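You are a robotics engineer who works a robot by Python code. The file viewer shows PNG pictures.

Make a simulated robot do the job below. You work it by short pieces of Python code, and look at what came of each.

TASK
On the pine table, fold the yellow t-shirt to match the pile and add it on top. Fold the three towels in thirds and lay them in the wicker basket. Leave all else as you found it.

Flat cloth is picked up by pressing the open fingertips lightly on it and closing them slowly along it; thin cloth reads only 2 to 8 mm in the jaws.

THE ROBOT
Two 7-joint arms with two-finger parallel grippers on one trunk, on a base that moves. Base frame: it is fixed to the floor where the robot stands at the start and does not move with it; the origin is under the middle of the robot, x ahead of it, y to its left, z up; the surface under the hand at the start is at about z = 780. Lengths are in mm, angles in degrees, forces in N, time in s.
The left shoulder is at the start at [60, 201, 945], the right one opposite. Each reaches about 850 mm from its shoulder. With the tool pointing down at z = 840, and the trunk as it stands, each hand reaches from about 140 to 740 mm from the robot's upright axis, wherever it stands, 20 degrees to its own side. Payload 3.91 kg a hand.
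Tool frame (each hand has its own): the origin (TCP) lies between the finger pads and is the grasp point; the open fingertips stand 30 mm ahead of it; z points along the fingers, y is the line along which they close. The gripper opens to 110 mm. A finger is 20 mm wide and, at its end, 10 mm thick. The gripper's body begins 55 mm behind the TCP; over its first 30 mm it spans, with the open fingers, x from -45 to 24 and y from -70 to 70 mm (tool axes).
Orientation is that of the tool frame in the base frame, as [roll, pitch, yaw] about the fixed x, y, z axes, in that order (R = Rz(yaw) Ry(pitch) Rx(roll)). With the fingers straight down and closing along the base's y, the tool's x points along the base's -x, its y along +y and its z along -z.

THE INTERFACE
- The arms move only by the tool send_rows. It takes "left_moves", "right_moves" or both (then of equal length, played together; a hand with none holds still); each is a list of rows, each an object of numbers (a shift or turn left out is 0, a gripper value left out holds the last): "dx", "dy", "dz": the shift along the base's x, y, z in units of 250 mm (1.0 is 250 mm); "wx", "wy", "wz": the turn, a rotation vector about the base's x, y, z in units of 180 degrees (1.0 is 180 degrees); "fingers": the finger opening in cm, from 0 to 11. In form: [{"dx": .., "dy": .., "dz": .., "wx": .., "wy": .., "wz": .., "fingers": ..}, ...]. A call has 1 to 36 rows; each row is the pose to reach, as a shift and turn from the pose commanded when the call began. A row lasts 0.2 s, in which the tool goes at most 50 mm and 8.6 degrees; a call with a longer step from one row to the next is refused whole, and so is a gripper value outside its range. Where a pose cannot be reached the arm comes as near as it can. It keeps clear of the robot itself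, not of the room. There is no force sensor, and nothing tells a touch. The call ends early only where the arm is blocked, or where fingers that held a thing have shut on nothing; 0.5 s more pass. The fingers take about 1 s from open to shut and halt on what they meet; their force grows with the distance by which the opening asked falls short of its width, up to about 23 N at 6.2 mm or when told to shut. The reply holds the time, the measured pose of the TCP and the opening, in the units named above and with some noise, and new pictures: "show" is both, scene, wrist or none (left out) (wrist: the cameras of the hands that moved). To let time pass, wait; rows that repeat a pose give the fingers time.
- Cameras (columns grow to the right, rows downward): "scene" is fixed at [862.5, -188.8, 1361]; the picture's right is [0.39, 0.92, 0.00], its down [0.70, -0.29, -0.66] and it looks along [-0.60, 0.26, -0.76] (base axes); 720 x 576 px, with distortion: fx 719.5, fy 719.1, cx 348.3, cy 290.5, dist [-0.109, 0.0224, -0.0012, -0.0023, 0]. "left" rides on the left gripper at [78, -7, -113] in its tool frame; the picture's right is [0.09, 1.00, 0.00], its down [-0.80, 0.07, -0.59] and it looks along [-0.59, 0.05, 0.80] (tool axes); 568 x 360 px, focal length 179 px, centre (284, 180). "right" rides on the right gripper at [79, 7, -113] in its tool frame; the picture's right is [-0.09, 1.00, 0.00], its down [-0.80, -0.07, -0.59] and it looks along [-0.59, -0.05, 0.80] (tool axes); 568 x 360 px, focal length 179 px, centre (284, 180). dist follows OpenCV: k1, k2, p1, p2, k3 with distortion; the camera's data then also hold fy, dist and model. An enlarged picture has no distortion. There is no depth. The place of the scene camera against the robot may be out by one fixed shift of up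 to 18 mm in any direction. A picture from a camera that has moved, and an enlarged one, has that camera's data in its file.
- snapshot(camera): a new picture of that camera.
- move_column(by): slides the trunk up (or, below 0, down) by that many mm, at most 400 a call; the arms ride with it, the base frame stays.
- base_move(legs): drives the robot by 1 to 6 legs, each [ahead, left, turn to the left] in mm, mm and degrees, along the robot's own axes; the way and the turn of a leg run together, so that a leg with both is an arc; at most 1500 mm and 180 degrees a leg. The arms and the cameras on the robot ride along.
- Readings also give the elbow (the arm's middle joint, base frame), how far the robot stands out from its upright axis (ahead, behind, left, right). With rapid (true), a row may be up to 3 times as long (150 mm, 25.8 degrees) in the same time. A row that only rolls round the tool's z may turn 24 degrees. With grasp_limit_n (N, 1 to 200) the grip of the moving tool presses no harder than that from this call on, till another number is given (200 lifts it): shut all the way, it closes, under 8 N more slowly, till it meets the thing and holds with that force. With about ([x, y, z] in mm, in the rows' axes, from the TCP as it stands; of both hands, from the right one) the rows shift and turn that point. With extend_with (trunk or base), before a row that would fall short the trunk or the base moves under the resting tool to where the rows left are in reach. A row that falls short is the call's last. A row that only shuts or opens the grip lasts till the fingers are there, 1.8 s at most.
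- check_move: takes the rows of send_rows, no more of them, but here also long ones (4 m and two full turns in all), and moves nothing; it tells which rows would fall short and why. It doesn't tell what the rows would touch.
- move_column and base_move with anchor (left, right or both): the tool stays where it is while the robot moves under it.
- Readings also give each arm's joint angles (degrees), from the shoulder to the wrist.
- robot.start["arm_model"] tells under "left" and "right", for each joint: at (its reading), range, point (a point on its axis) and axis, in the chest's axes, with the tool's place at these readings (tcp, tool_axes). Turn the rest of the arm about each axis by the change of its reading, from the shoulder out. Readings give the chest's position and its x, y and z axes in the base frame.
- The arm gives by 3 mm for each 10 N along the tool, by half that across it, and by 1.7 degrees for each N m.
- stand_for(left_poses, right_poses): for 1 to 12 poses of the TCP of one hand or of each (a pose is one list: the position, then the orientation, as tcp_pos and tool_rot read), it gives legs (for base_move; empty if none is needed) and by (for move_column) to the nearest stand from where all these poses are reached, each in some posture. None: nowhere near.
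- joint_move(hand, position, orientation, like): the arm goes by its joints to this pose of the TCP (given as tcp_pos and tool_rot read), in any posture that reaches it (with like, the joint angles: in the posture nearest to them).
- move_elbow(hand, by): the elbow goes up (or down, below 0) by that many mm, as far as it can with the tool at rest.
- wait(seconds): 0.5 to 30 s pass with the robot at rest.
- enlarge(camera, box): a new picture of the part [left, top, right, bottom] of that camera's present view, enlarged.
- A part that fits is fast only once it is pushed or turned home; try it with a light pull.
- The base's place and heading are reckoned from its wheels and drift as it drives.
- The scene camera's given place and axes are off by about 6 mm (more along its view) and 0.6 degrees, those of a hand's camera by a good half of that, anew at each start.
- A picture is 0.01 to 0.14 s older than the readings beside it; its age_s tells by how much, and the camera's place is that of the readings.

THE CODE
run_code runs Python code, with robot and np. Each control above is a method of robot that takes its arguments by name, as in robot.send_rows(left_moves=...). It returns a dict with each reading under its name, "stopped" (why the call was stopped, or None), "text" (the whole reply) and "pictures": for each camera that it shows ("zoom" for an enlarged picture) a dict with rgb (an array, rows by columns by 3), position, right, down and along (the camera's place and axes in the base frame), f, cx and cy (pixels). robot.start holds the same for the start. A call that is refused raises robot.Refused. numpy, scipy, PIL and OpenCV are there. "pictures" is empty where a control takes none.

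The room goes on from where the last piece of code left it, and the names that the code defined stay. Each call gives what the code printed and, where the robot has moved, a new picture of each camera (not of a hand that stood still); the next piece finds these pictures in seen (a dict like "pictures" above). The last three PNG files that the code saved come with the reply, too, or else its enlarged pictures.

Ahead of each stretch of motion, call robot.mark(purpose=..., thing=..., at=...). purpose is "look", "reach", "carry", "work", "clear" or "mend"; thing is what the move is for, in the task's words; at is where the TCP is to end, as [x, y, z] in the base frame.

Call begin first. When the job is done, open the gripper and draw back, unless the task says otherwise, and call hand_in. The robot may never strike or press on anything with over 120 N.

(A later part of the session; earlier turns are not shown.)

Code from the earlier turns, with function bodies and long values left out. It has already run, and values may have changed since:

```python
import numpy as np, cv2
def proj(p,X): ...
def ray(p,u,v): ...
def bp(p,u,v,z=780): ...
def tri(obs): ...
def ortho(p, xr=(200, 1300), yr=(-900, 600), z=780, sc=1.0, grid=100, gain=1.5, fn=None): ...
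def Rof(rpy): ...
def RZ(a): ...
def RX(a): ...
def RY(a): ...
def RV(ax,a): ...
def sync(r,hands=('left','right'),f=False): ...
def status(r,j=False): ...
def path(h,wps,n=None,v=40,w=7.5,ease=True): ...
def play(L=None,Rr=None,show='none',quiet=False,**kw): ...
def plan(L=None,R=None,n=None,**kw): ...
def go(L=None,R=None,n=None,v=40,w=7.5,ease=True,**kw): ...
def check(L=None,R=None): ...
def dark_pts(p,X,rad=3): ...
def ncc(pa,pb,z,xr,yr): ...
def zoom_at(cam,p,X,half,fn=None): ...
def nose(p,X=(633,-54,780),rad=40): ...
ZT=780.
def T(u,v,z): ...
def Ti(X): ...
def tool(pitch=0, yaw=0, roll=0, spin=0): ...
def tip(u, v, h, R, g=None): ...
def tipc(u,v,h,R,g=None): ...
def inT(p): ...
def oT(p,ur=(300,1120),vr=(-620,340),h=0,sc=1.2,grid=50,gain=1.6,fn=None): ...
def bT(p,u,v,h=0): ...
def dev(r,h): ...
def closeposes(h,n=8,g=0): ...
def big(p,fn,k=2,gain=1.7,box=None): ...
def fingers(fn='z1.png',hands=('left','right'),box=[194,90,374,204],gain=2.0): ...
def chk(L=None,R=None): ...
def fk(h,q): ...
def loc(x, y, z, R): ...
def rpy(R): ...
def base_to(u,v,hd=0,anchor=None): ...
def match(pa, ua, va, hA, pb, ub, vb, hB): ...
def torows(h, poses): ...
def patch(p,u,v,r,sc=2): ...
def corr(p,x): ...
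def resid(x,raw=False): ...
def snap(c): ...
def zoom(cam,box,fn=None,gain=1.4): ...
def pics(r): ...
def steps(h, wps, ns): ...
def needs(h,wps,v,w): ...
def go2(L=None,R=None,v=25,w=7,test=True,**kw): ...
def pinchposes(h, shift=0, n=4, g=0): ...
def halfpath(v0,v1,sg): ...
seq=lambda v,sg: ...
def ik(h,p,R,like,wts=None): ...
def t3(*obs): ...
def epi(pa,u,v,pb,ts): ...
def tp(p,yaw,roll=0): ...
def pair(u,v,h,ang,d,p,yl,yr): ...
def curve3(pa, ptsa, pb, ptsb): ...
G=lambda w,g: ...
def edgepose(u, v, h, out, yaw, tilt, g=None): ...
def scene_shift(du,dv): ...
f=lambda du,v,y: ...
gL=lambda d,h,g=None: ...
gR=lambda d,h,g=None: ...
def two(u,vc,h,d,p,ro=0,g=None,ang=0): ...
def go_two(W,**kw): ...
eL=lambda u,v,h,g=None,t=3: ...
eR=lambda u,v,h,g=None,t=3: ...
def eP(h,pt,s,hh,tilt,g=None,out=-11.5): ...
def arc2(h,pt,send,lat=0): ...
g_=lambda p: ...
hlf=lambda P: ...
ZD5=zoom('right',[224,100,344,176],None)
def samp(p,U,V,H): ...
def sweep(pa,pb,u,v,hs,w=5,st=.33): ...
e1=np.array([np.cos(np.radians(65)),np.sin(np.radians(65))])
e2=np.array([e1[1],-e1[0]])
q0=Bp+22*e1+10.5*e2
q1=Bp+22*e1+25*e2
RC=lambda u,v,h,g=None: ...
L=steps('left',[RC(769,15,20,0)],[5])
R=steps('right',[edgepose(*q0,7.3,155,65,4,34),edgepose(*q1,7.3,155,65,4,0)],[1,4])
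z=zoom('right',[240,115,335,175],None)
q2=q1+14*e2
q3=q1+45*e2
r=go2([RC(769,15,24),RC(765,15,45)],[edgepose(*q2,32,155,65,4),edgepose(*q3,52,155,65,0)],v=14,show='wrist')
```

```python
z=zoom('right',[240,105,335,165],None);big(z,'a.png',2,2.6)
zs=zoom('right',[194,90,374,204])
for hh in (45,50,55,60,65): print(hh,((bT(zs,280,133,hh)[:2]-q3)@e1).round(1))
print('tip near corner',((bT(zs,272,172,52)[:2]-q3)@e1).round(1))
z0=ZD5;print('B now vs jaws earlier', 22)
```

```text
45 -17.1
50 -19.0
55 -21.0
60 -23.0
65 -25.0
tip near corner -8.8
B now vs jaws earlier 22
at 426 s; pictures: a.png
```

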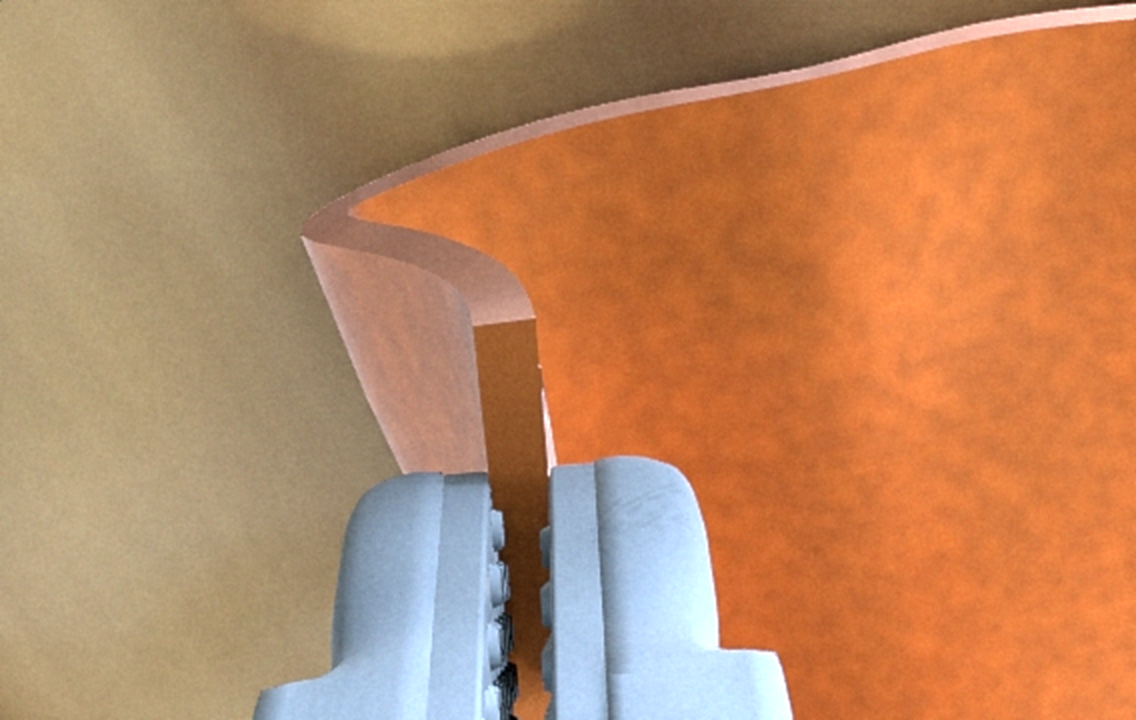

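```python
robot.mark(purpose="reach",thing="orange towel",at=list(map(float,T(*q3,ZT+66))))
q4=q3+3*e2
R=steps('right',[edgepose(*q3,47,155,65,0,13),edgepose(*q4,36,155,65,0,13),edgepose(*q4,35,155,65,0,13),edgepose(*q4,35,155,65,0,0)],[1,2,1,2])
r=play(None,R,show='wrist');z=zoom('right',[230,95,345,185],None);big(z,'a.png',1.5,2.6)
```

```text
t 428.0 stopped None
left [754.8, -26.4, 853.9] [166.2, 0.0, 76.4] gap 3.5 | cmd [754.5 -26.6 854.1] 0.0 
right [727.9, -230.1, 845.0] [-179.9, 0.1, -110.5] gap 0.0 | cmd [ 727.8 -230.4  845. ] 0.0
at 428 s; pictures: scene, right, a.png
```

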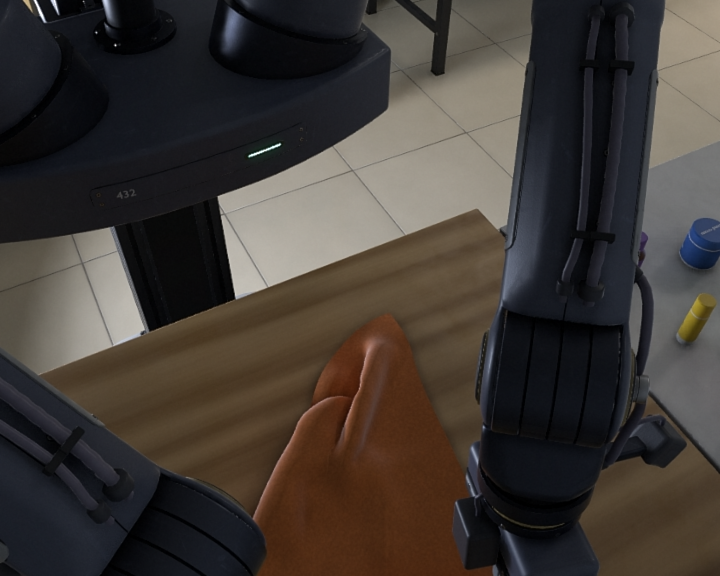

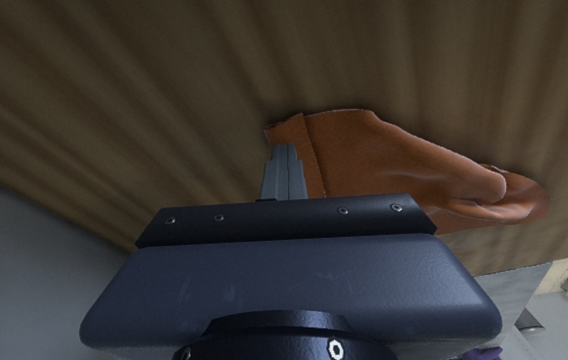

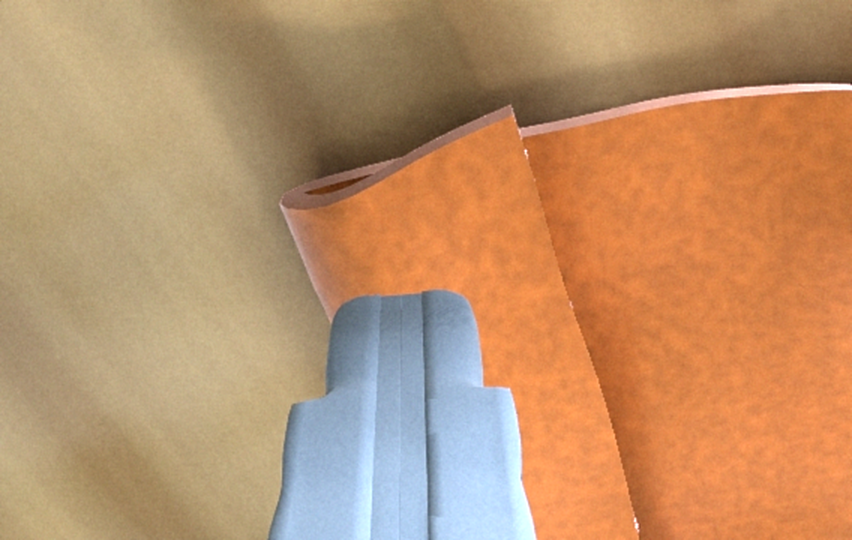

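```python
ZE1=z;k=1.5
print([bT(ZE1,513/k,108/k,hh)[:2] for hh in (10,20,30)],[bT(ZE1,600/k,385/k,hh)[:2] for hh in (10,20,30)],bT(ZE1,283/k,203/k,10))
robot.mark(purpose="mend",thing="orange towel",at=list(map(float,T(700,-175,ZT+37))))
Bn=bT(ZE1,513/k,108/k,22)[:2];q5=Bn+20*e1+6*e2
r=go2(None,[edgepose(*q5,42,155,65,0,42)],v=9,show='wrist');ZE2=zoom('right',[224,95,344,185],None);big(ZE2,'a.png',1.5,2.6)
```

```text
[array([ 685.7, -199.2]), array([ 685.1, -202.2]), array([ 684.5, -205.2])] [array([ 693.6, -147.6]), array([ 692.5, -153.6]), array([ 691.5, -159.7])] [ 724.6 -204.1  790. ]
t 429.0 stopped None
left [754.8, -26.3, 853.9] [166.2, 0.0, 76.4] gap 3.5 | cmd [754.5 -26.6 854.1] 0.0 
right [711.3, -235.4, 851.9] [-180.0, 0.0, -110.5] gap 42.0 | cmd [ 711.2 -235.   852. ] 42.0
at 429 s; pictures: scene, right, a.png
```

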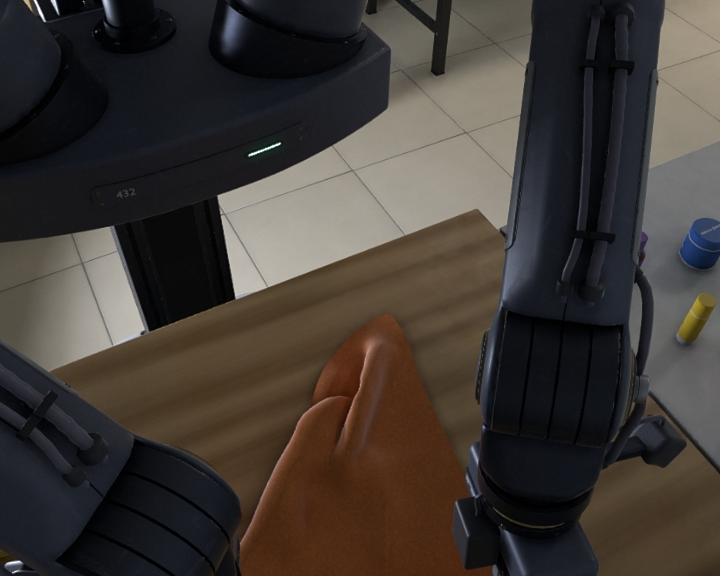

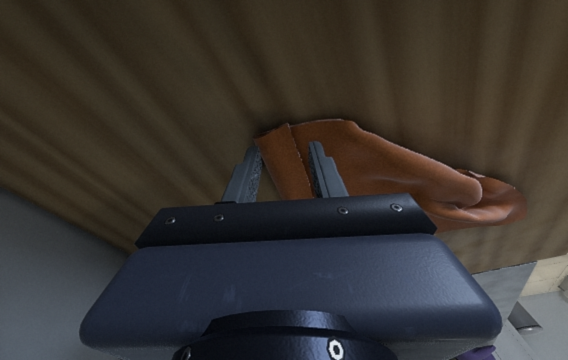

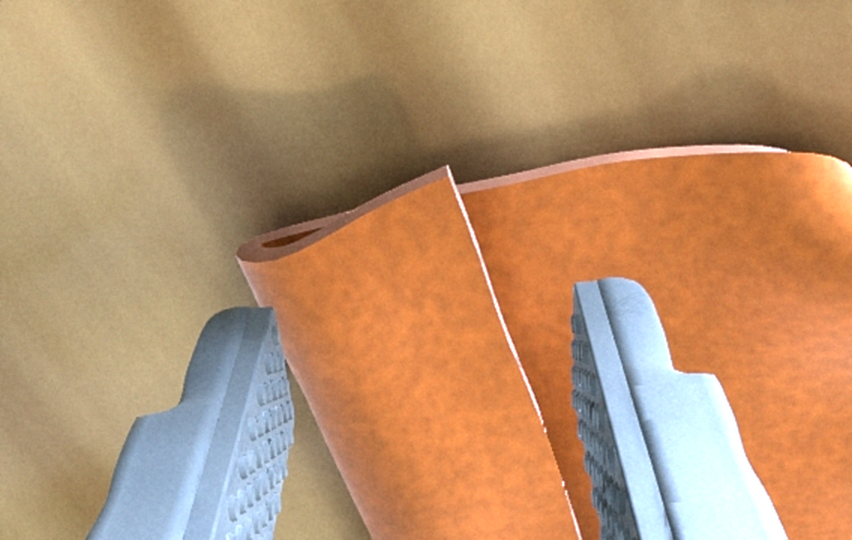

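```python
print('B',t3((ZE1,511/k,118/k),(ZE2,445/k,177/k)),'fold',t3((ZE1,279/k,204/k),(ZE2,236/k,258/k)),'slit',t3((ZE1,304/k,192/k),(ZE2,262/k,244/k)))
Bn=t3((ZE1,511/k,118/k),(ZE2,445/k,177/k))[0]
f1=np.array([np.cos(np.radians(82)),np.sin(np.radians(82))]);f2=np.array([f1[1],-f1[0]])
hs=np.arange(0,36,.5)
for s1 in (8,16,24):
    print(s1,[(s2,sweep(ZE1,ZE2,*(Bn[:2]+s1*f1+s2*f2),hs,4)) for s2 in (-22,-14,-8,6,14,22,30)])
print([bT(ZE2,x/k,y/k,18)[:2] for x,y in ((445,177),(500,310),(540,420),(578,535))])
```

```text
B (array([ 686.5, -198.7,   11.7]), [0.2, 0.2]) fold (array([ 725.2, -204.2,   10.5]), [0.2, 0.2]) slit (array([ 7.232e+02, -2.012e+02,  5.000e-01]), [0.1, 0.1])
8 [(-22, (0.0, 0.99)), (-14, (0.0, 0.98)), (-8, (0.0, 0.98)), (6, (11.0, 0.88)), (14, (13.0, 0.91)), (22, (1.0, 0.92)), (30, (1.0, 0.88))]
16 [(-22, (3.0, 0.85)), (-14, (5.5, 0.86)), (-8, (4.5, 0.83)), (6, (11.0, 0.85)), (14, (13.5, 0.92)), (22, (12.5, 0.89)), (30, (9.0, 0.68))]
24 [(-22, (5.5, 0.89)), (-14, (3.5, 0.88)), (-8, (5.5, 0.88)), (6, (11.0, 0.91)), (14, (7.5, 0.76)), (22, (0.5, 0.31)), (30, (30.0, 0.41))]
[array([ 685.5, -201. ]), array([ 688.5, -176.1]), array([ 692.3, -152.8]), array([ 697.5, -124.9])]
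at 429 s; pictures: none, as the robot has not moved
```

```python
Bp=np.array([686.5,-199.0]);q0=Bp+22*f1+9.5*f2;q1=Bp+22*f1+24*f2
r=go2(None,[edgepose(*q0,20,172,82,1,33),edgepose(*q0,3.9,172,82,1,33)],v=12,w=8.4,show='wrist');print(dev(r,'right'))
z=zoom('right',[224,105,344,181],None);big(z,'a.png',1.5,2.6)
```

```text
t 430.4 stopped None
left [754.5, -26.3, 854.2] [166.2, 0.0, 76.4] gap 3.5 | cmd [754.5 -26.6 854.1] 0.0 
right [709.7, -225.7, 816.0] [-179.0, 0.3, -93.8] gap 33.0 | cmd [ 710.1 -226.4  813.9] 33.0 
[-0.4  0.7  2.1]
at 430 s; pictures: scene, right, a.png
```

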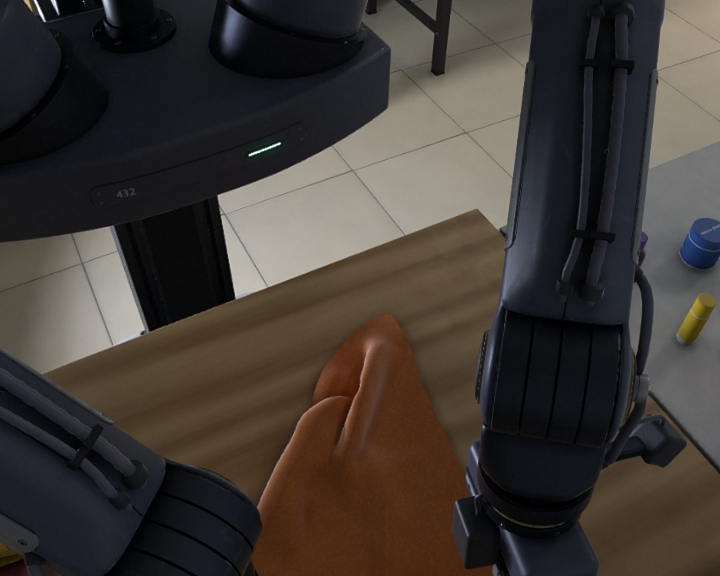

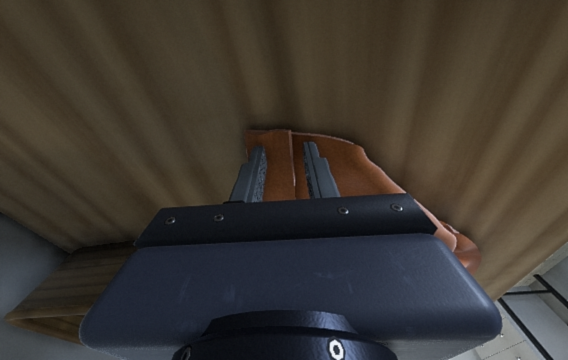

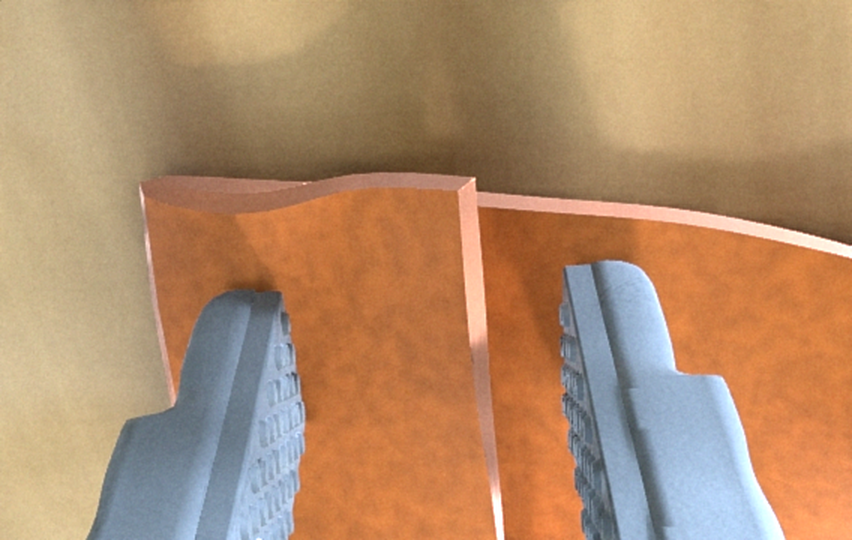

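```python
R=steps('right',[edgepose(*q1,4.3,172,82,1,0)],[4])
r=play(None,R+[R[-1]],show='wrist');z=zoom('right',[224,105,344,181],None);big(z,'a.png',1.5,2.6)
```

```text
t 431.5 stopped None
left [754.7, -26.3, 853.9] [166.2, 0.0, 76.4] gap 3.5 | cmd [754.5 -26.6 854.1] 0.0 
right [724.4, -226.7, 815.5] [-179.0, 0.1, -93.5] gap 4.8 | cmd [ 724.6 -227.3  814.3] 0.0
at 431 s; pictures: scene, right, a.png
```

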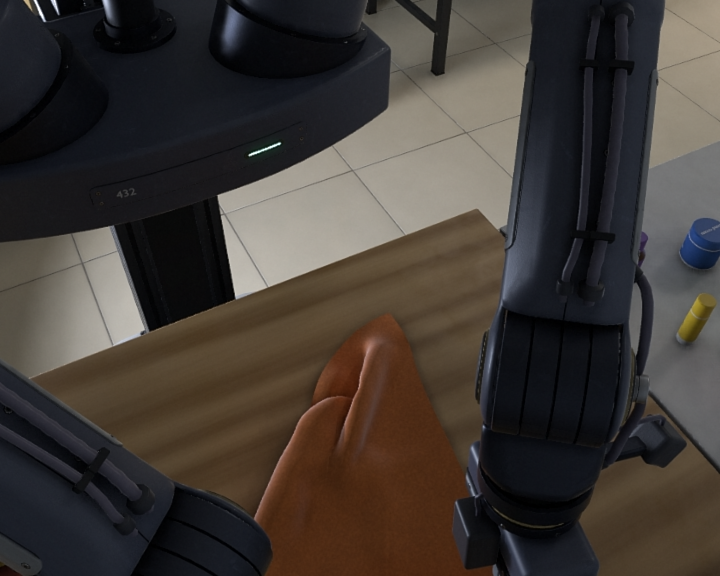

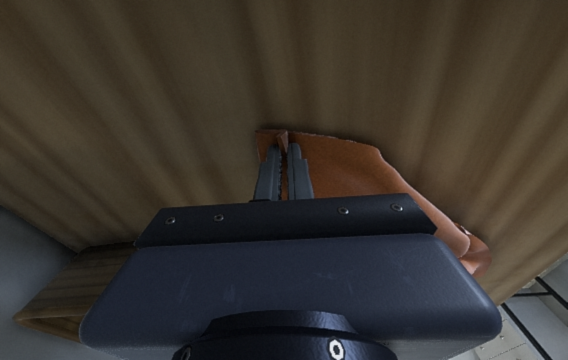

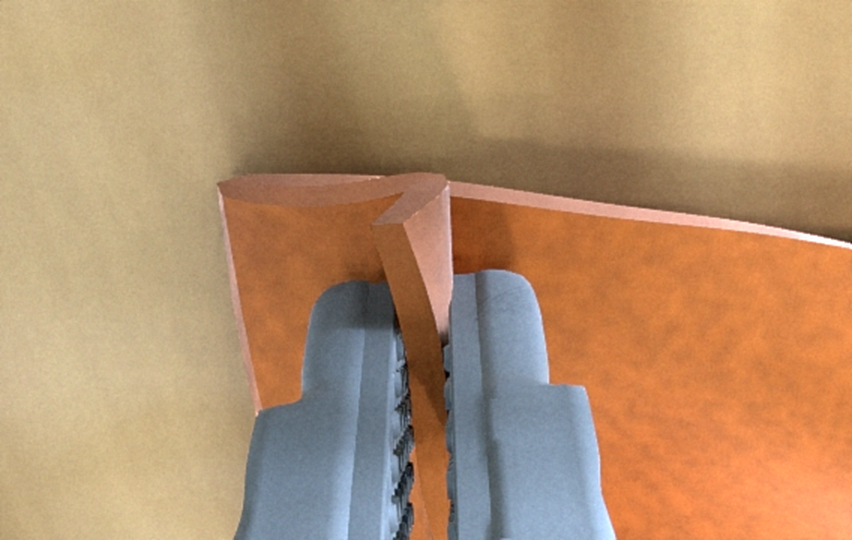

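```python
robot.mark(purpose="carry",thing="orange towel",at=list(map(float,T(680,10,ZT+440))))
def twoE(u,vc,h,d,t,ang=0,g=None):
    e=np.array([-np.sin(np.radians(ang)),np.cos(np.radians(ang))])*d/2
    return edgepose(u+e[0],vc+e[1],h,ang,ang-90,t,g),edgepose(u-e[0],vc-e[1],h,ang,ang+90,t,g)
W=[(RC(762,17,60),edgepose(712,-178,55,172,82,6)),twoE(720,-50,160,201,-14,-8),twoE(695,-10,300,203,-24,-2),twoE(680,10,410,204,-32)]
r=go_two(W,v=24,show='both');status(r,True);P62=pics(r);fingers('z1.png',gain=2.0)
```

```text
t 436.6 stopped None
left [654.3, 60.4, 1214.9] [148.0, 0.2, 94.4] gap 3.2 | cmd [ 653.6   60.6 1215.4] 0.0 
right [669.7, -142.2, 1215.3] [-148.1, 0.1, -85.8] gap 3.0 | cmd [ 669.2 -142.8 1215.4] 0.0 
t 436.6 stopped None
left [654.3, 60.4, 1214.9] [148.0, 0.2, 94.4] gap 3.2 | cmd [ 653.6   60.6 1215.4] 0.0 ('J', [-9.2, 15.8, 14.8, 95.4, -42.4, 51.9, -51.2], 'E', [268.1, 185.0, 1451.0])
right [669.7, -142.2, 1215.3] [-148.1, 0.1, -85.8] gap 3.0 | cmd [ 669.2 -142.8 1215.4] 0.0 ('J', [-2.0, 28.2, 41.8, 90.5, -60.1, 65.1, -31.8], 'E', [381.0, -405.0, 1422.0])
at 437 s; pictures: scene, right, left, z1.png
```

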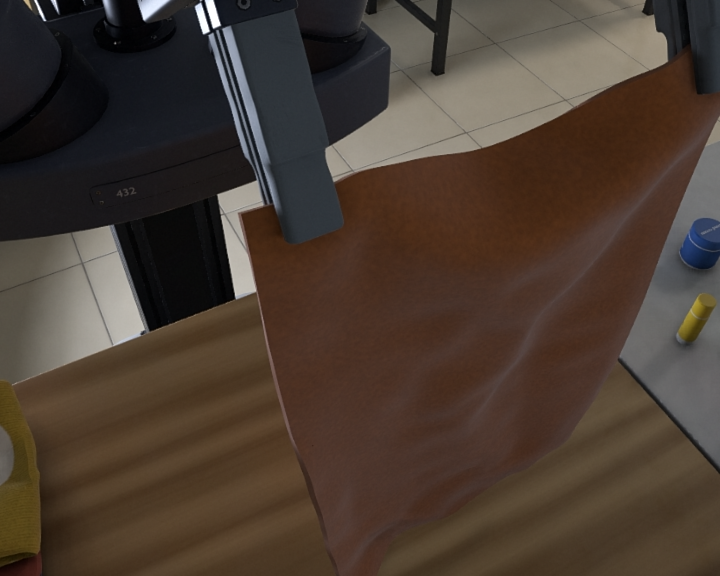

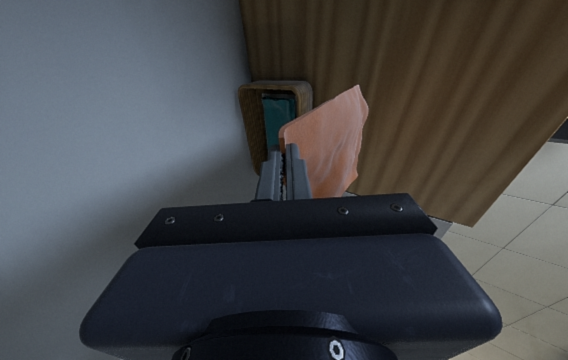

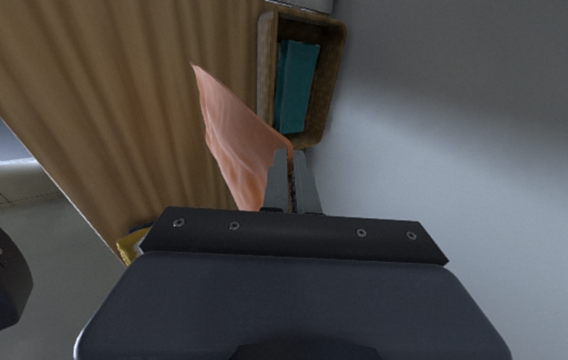

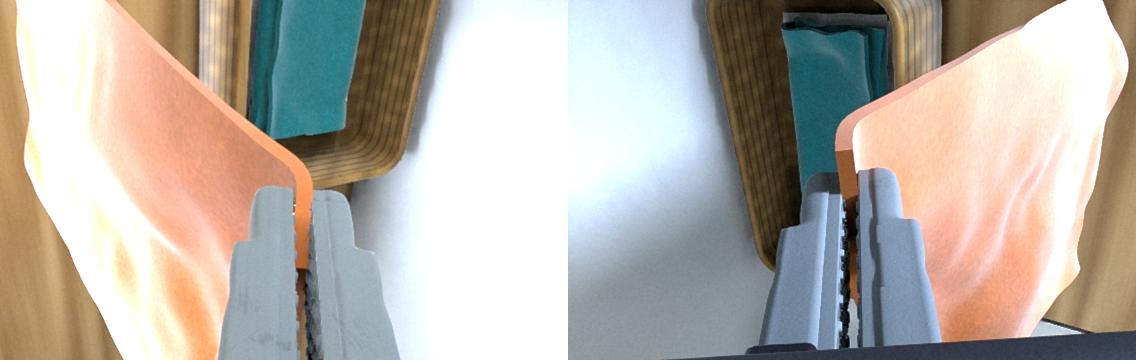

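```python
Q={k_:snap(k_) for k_ in ('left','right','scene')}
big(Q['left'],'a.png',2,1.8,[130,30,380,230]);big(Q['right'],'b.png',2,1.8,[220,50,470,250]);big(Q['scene'],'c.png',1,2.0)
print('LB',t3((P62['left'],192,63),(P62['scene'],565,443)),t3((P62['left'],192,63),(P62['right'],358,177)))
print('RB',[bT(P62['right'],359,85,hh) for hh in (30,50,70)])
```

```text
LB (array([673.7, 146.9,  47.9]), [0.9, 0.9]) (array([664.9, 149.9,  74.5]), [5.3, 5.3])
RB [array([703.3, -79.8, 810. ]), array([699. , -83.3, 830. ]), array([694.8, -86.9, 850. ])]
at 439 s; pictures: a.png, b.png, c.png
```

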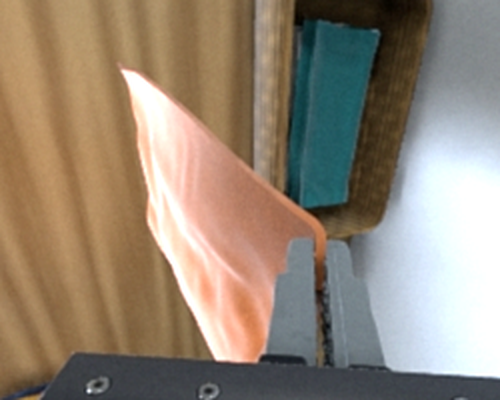

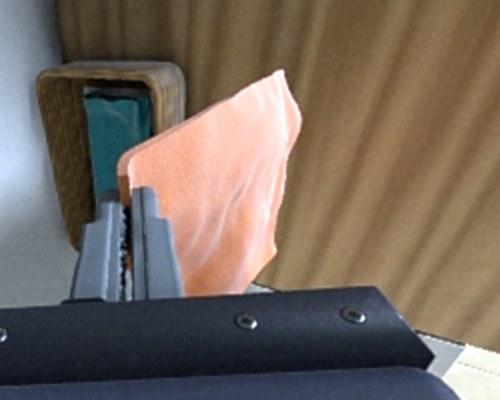

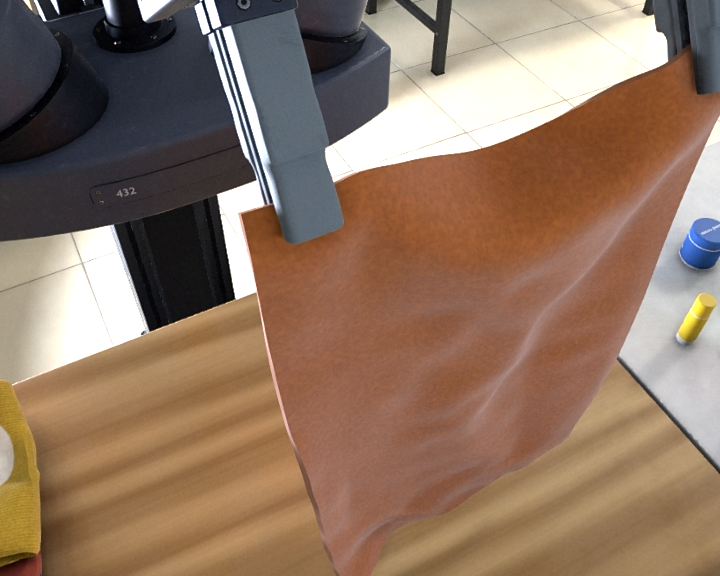

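```python
robot.mark(purpose="work",thing="orange towel",at=list(map(float,T(535,15,ZT+52))))
VC=15
W=[twoE(740,VC,390,204,-38),twoE(785,VC,374,204,-42)]
r=go_two(W,v=18,quiet=True)
W=[twoE(776,VC,362,204,-42),twoE(700,VC,325,204,-34),twoE(580,VC,228,204,-20),twoE(480,VC,140,204,-6),twoE(468,VC,110,204,0),twoE(480,VC,80,204,8)]
r=go_two(W,v=20,show='both');status(r,True);P63=pics(r)
a=oT(P63['scene'],(380,800),(-180,230),3,2,50,2.0,'a.png');b=oT(P63['left'],(380,800),(-180,230),3,2,50,2.0,'b.png');c=oT(P63['right'],(380,800),(-180,230),3,2,50,2.0,'c.png')
```

```text
t 447.0 stopped None
left [473.0, 51.0, 889.7] [-171.9, 0.1, 94.5] gap 3.2 | cmd [473.8  51.8 889.7] 0.0 
right [489.4, -151.9, 889.1] [172.0, 0.3, -85.8] gap 3.0 | cmd [ 489.4 -151.6  889.7] 0.0 
t 447.0 stopped None
left [473.0, 51.0, 889.7] [-171.9, 0.1, 94.5] gap 3.2 | cmd [473.8  51.8 889.7] 0.0 ('J', [1.6, 44.7, 8.9, 121.3, -47.9, 34.8, -38.4], 'E', [415.0, 187.0, 1362.0])
right [489.4, -151.9, 889.1] [172.0, 0.3, -85.8] gap 3.0 | cmd [ 489.4 -151.6  889.7] 0.0 ('J', [5.0, 57.7, 31.9, 115.3, -63.1, 49.6, -13.6], 'E', [505.0, -384.0, 1300.0])
at 447 s; pictures: scene, right, left, a.png, b.png, c.png
```

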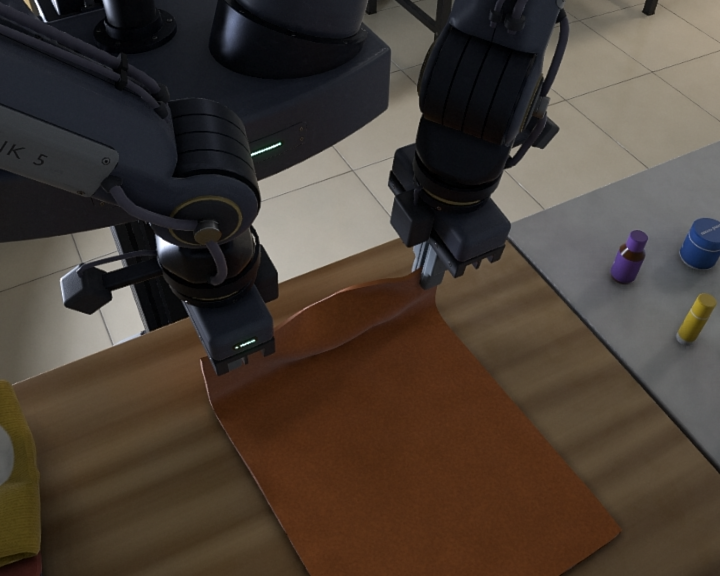

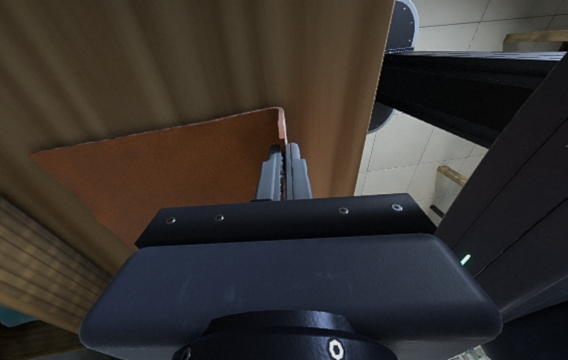

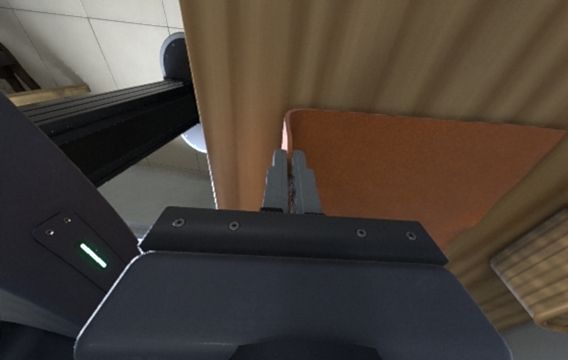

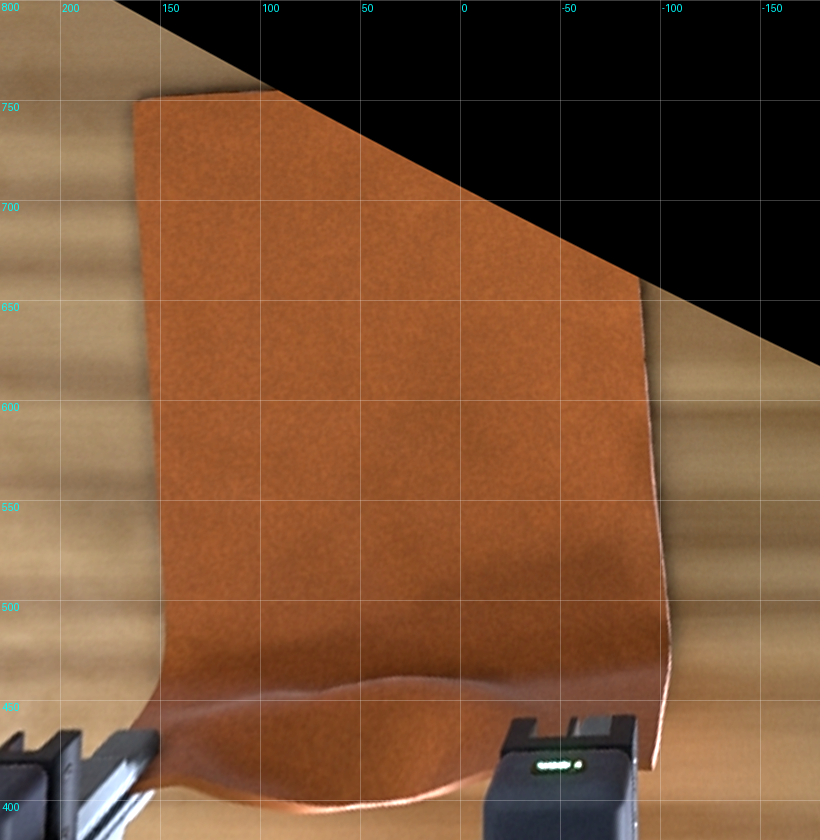

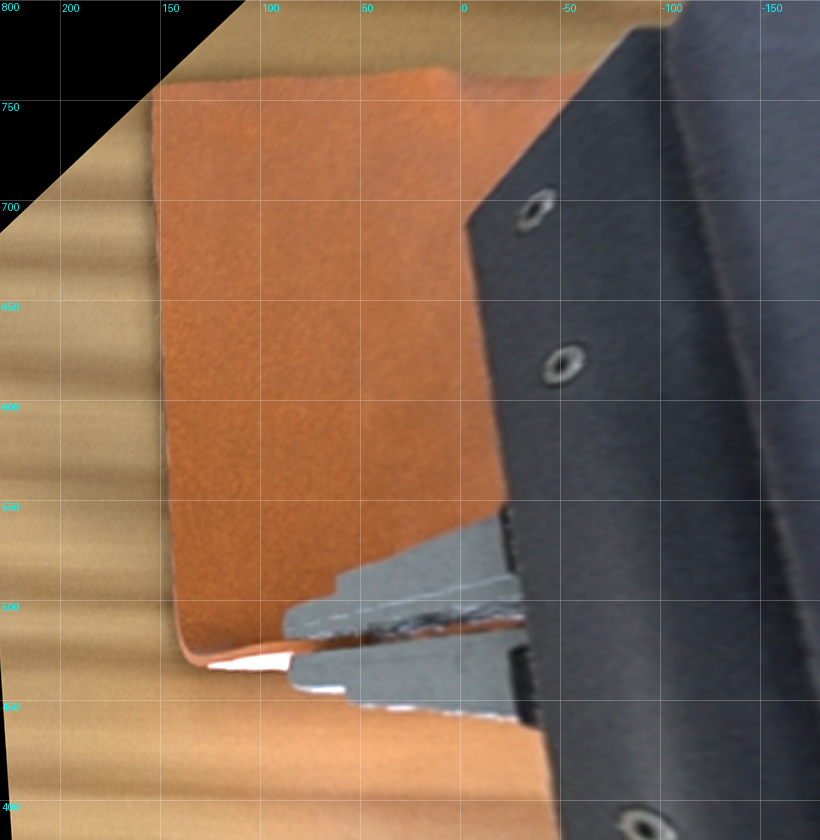

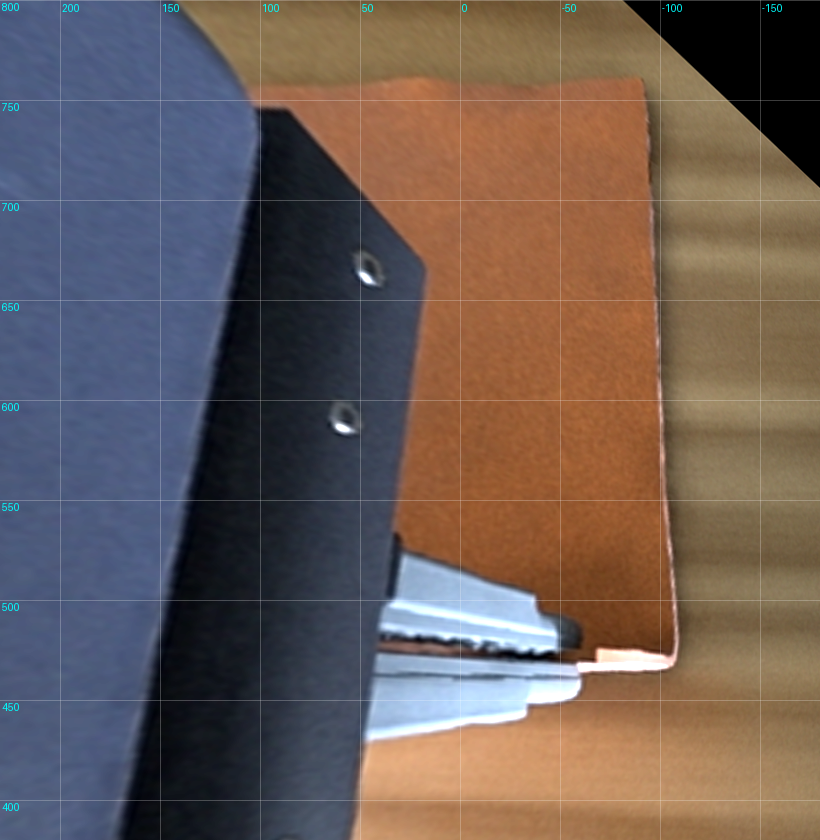

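```python
W=[twoE(540,20,72,206,14,1.5),twoE(582,22,44,207,20,2.2),twoE(594,23,22,207,22,2.5)]
r=go_two(W,v=16,show='both');P64=pics(r)
a=oT(P64['scene'],(430,800),(-160,210),6,2,50,2.0,'a.png');b=oT(P64['left'],(430,800),(-160,210),6,2,50,2.0,'b.png');c=oT(P64['right'],(430,800),(-160,210),6,2,50,2.0,'c.png')
```

```text
t 450.0 stopped None
left [589.3, 70.6, 829.2] [-157.9, 0.1, 96.7] gap 3.2 | cmd [589.2  70.6 829.8] 0.0 
right [613.6, -135.1, 829.6] [158.1, 0.1, -83.4] gap 3.0 | cmd [ 614.1 -134.9  829.8] 0.0
at 450 s; pictures: scene, right, left, a.png, b.png, c.png
```

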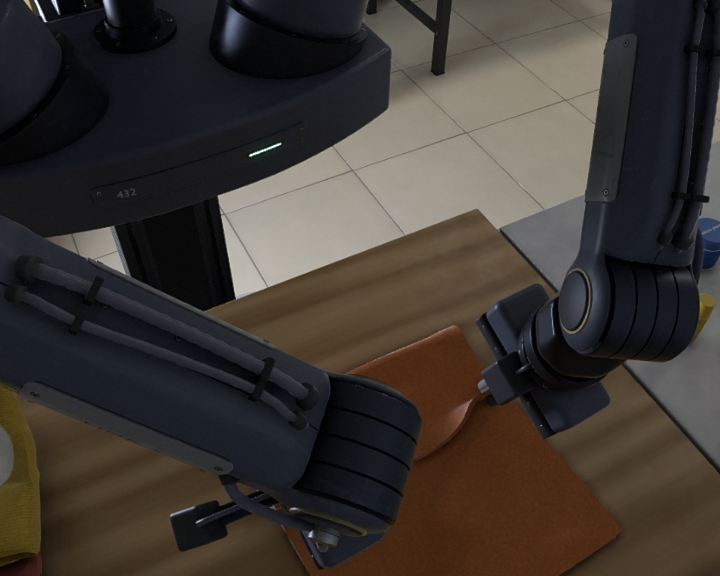

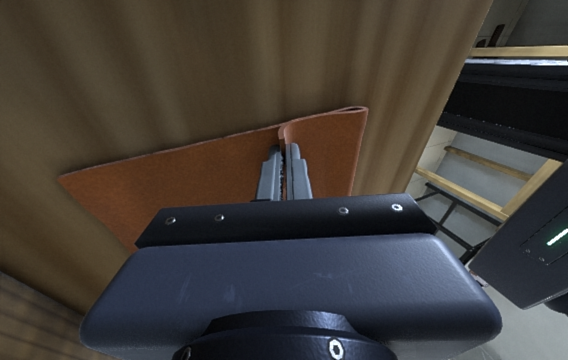

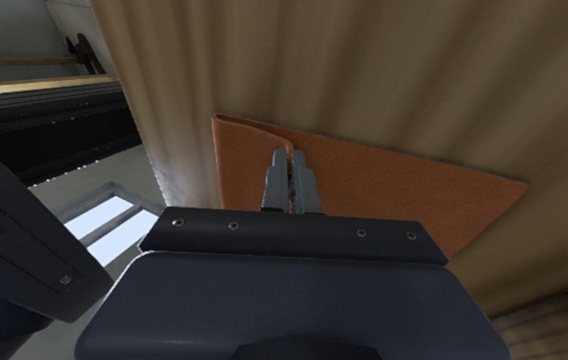

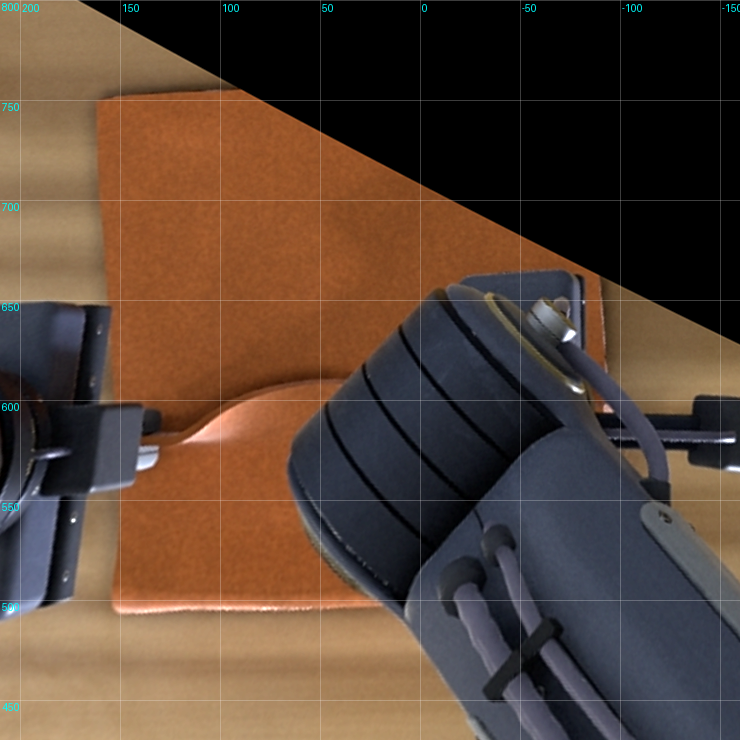

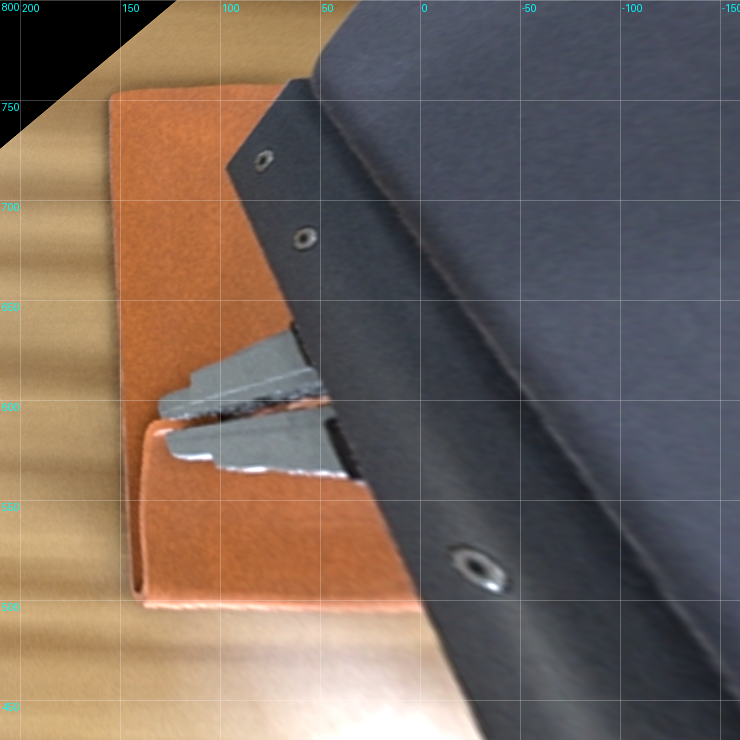

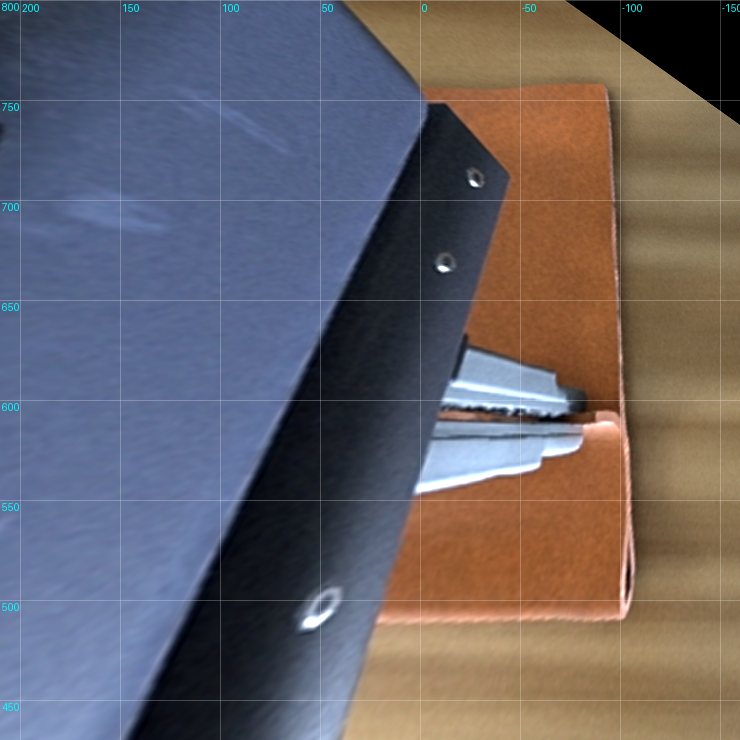

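```python
eo=lambda h,u,v,hh,t,g=None: edgepose(u,v,hh,2,2+(-90 if h=='left' else 90),t,g)
L=steps('left',[eo('left',596,127,21,22,0),eo('left',599,127,21,22,24),eo('left',628,128,29,16,24),eo('left',690,130,60,6,38),eo('left',741,130,45,3,38)],[1,3,3,4,3])
R=steps('right',[eo('right',612,-80,21,22,0),eo('right',615,-80,21,22,24),eo('right',640,-79,29,16,24),eo('right',698,-73,60,6,38),eo('right',745,-68,45,3,38)],[1,3,3,4,3])
robot.mark(purpose="reach",thing="orange towel",at=list(map(float,T(743,30,ZT+32))))
r=play(L,R,show='both');P65=pics(r);status(r,True)
a=oT(P65['scene'],(430,800),(-160,210),6,2,50,2.0,'a.png');b=oT(P65['left'],(430,800),(-160,210),3,2,50,2.0,'b.png');c=oT(P65['right'],(430,800),(-160,210),3,2,50,2.0,'c.png')
```

```text
t 453.4 stopped None
left [730.5, 84.6, 853.6] [-176.9, 0.1, 96.5] gap 38.2 | cmd [730.4  84.6 855. ] 38.0 
right [749.6, -112.4, 854.1] [176.7, 0.2, -83.4] gap 37.8 | cmd [ 749.6 -112.5  855. ] 38.0 
t 453.4 stopped None
left [730.5, 84.6, 853.6] [-176.9, 0.1, 96.5] gap 38.2 | cmd [730.4  84.6 855. ] 38.0 ('J', [5.9, 70.2, 13.6, 61.5, -39.2, 58.5, -64.2], 'E', [495.0, 175.0, 1235.0])
right [749.6, -112.4, 854.1] [176.7, 0.2, -83.4] gap 37.8 | cmd [ 749.6 -112.5  855. ] 38.0 ('J', [0.1, 82.3, 32.8, 51.1, -57.0, 69.6, -53.6], 'E', [550.0, -312.0, 1181.0])
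at 453 s; pictures: scene, right, left, a.png, b.png, c.png
```

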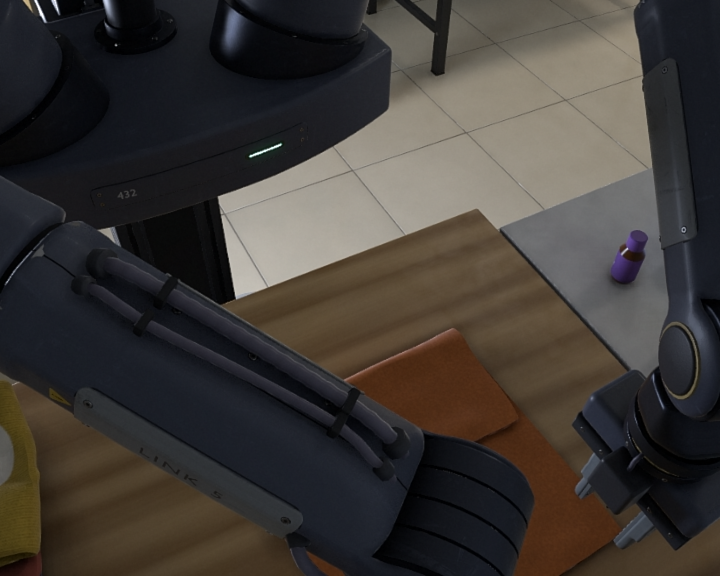

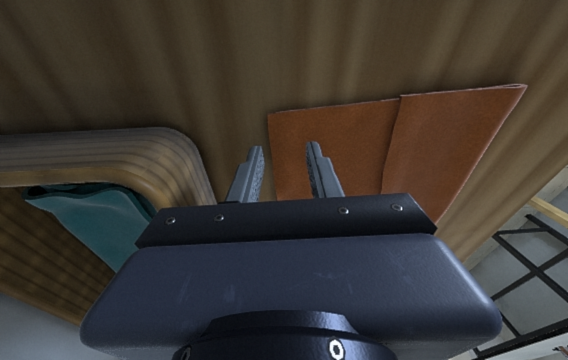

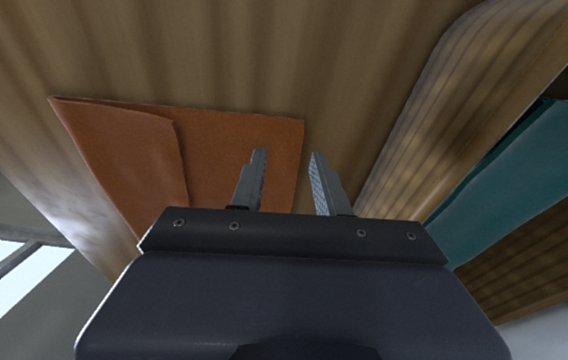

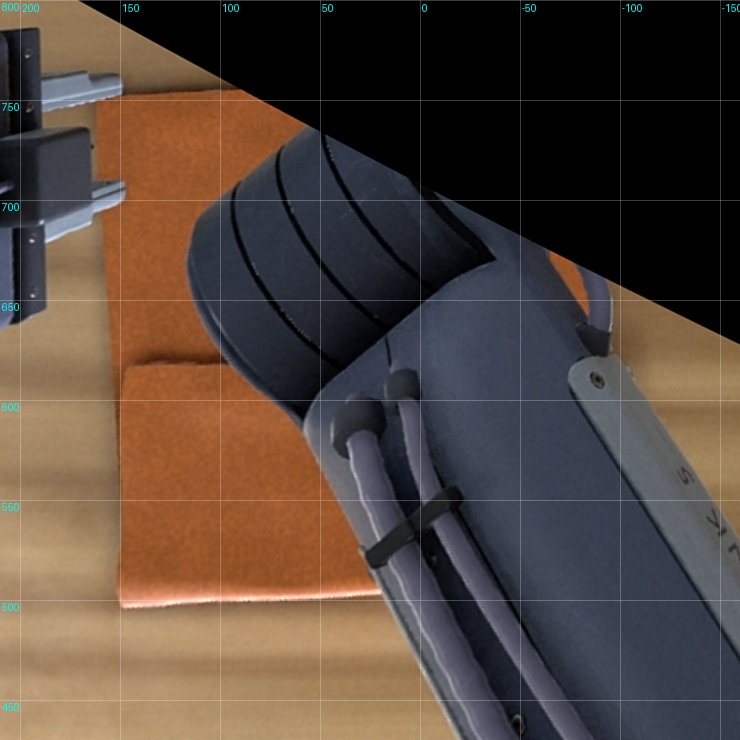

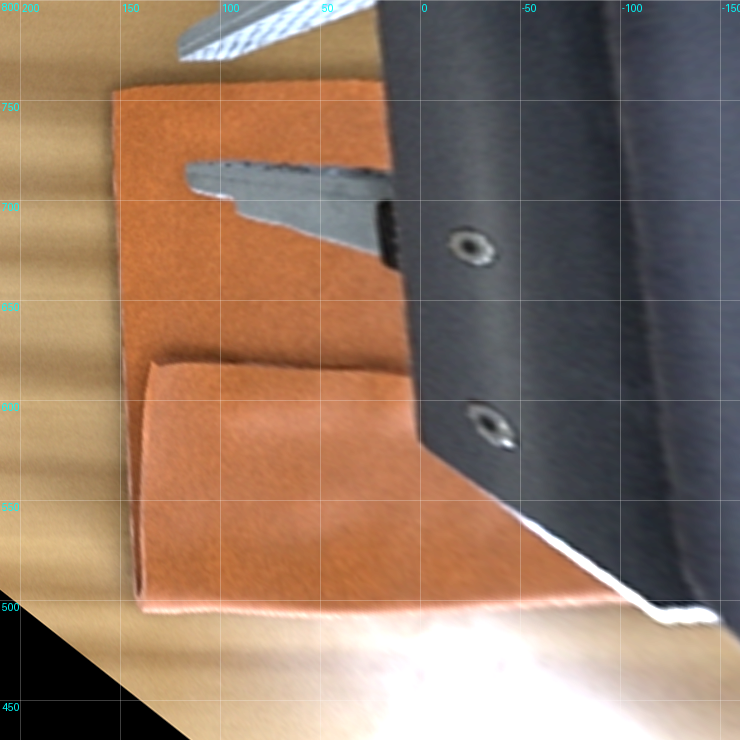

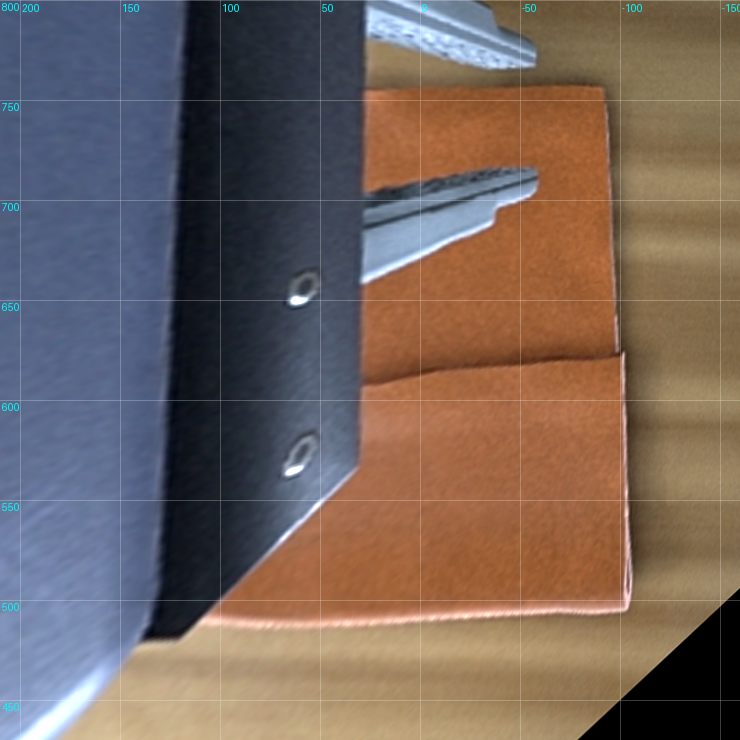

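```python
EL,ER=(756,129),(757,-67);OUT=1.5
P_=lambda h,s,hh,t,g=None,lat=0: eP(h,np.array(EL if h=='left' else ER)+[0,lat],s,hh,t,g,OUT)
r=go2([P_('left',-13,16,3,38),P_('left',-13,1.2,3,38)],[P_('right',-13,16,3,38),P_('right',-13,1.2,3,38)],v=16)
print(dev(r,'left'),dev(r,'right'))
L=steps('left',[P_('left',-27,1.2,3,0)],[4]);R=steps('right',[P_('right',-27,1.2,3,0)],[4])
r=play(L+[L[-1]],R+[R[-1]],show='wrist');fingers('z1.png')
```

```text
t 454.4 stopped None
left [733.3, 82.9, 812.3] [-176.8, 0.1, 96.0] gap 38.2 | cmd [732.5  83.4 811.2] 38.0 
right [748.6, -112.4, 811.9] [176.9, 0.0, -84.3] gap 37.5 | cmd [ 748.5 -111.9  811.2] 38.0 
[ 0.8 -0.5  1.1] [ 0.1 -0.5  0.7]
t 456.0 stopped None
left [720.5, 81.6, 813.1] [-177.3, 0.3, 96.1] gap 4.8 | cmd [718.6  82.  811.2] 0.0 
right [735.6, -112.8, 812.4] [176.8, 0.1, -84.1] gap 5.0 | cmd [ 734.6 -113.3  811.2] 0.0
at 456 s; pictures: scene, right, left, z1.png
```

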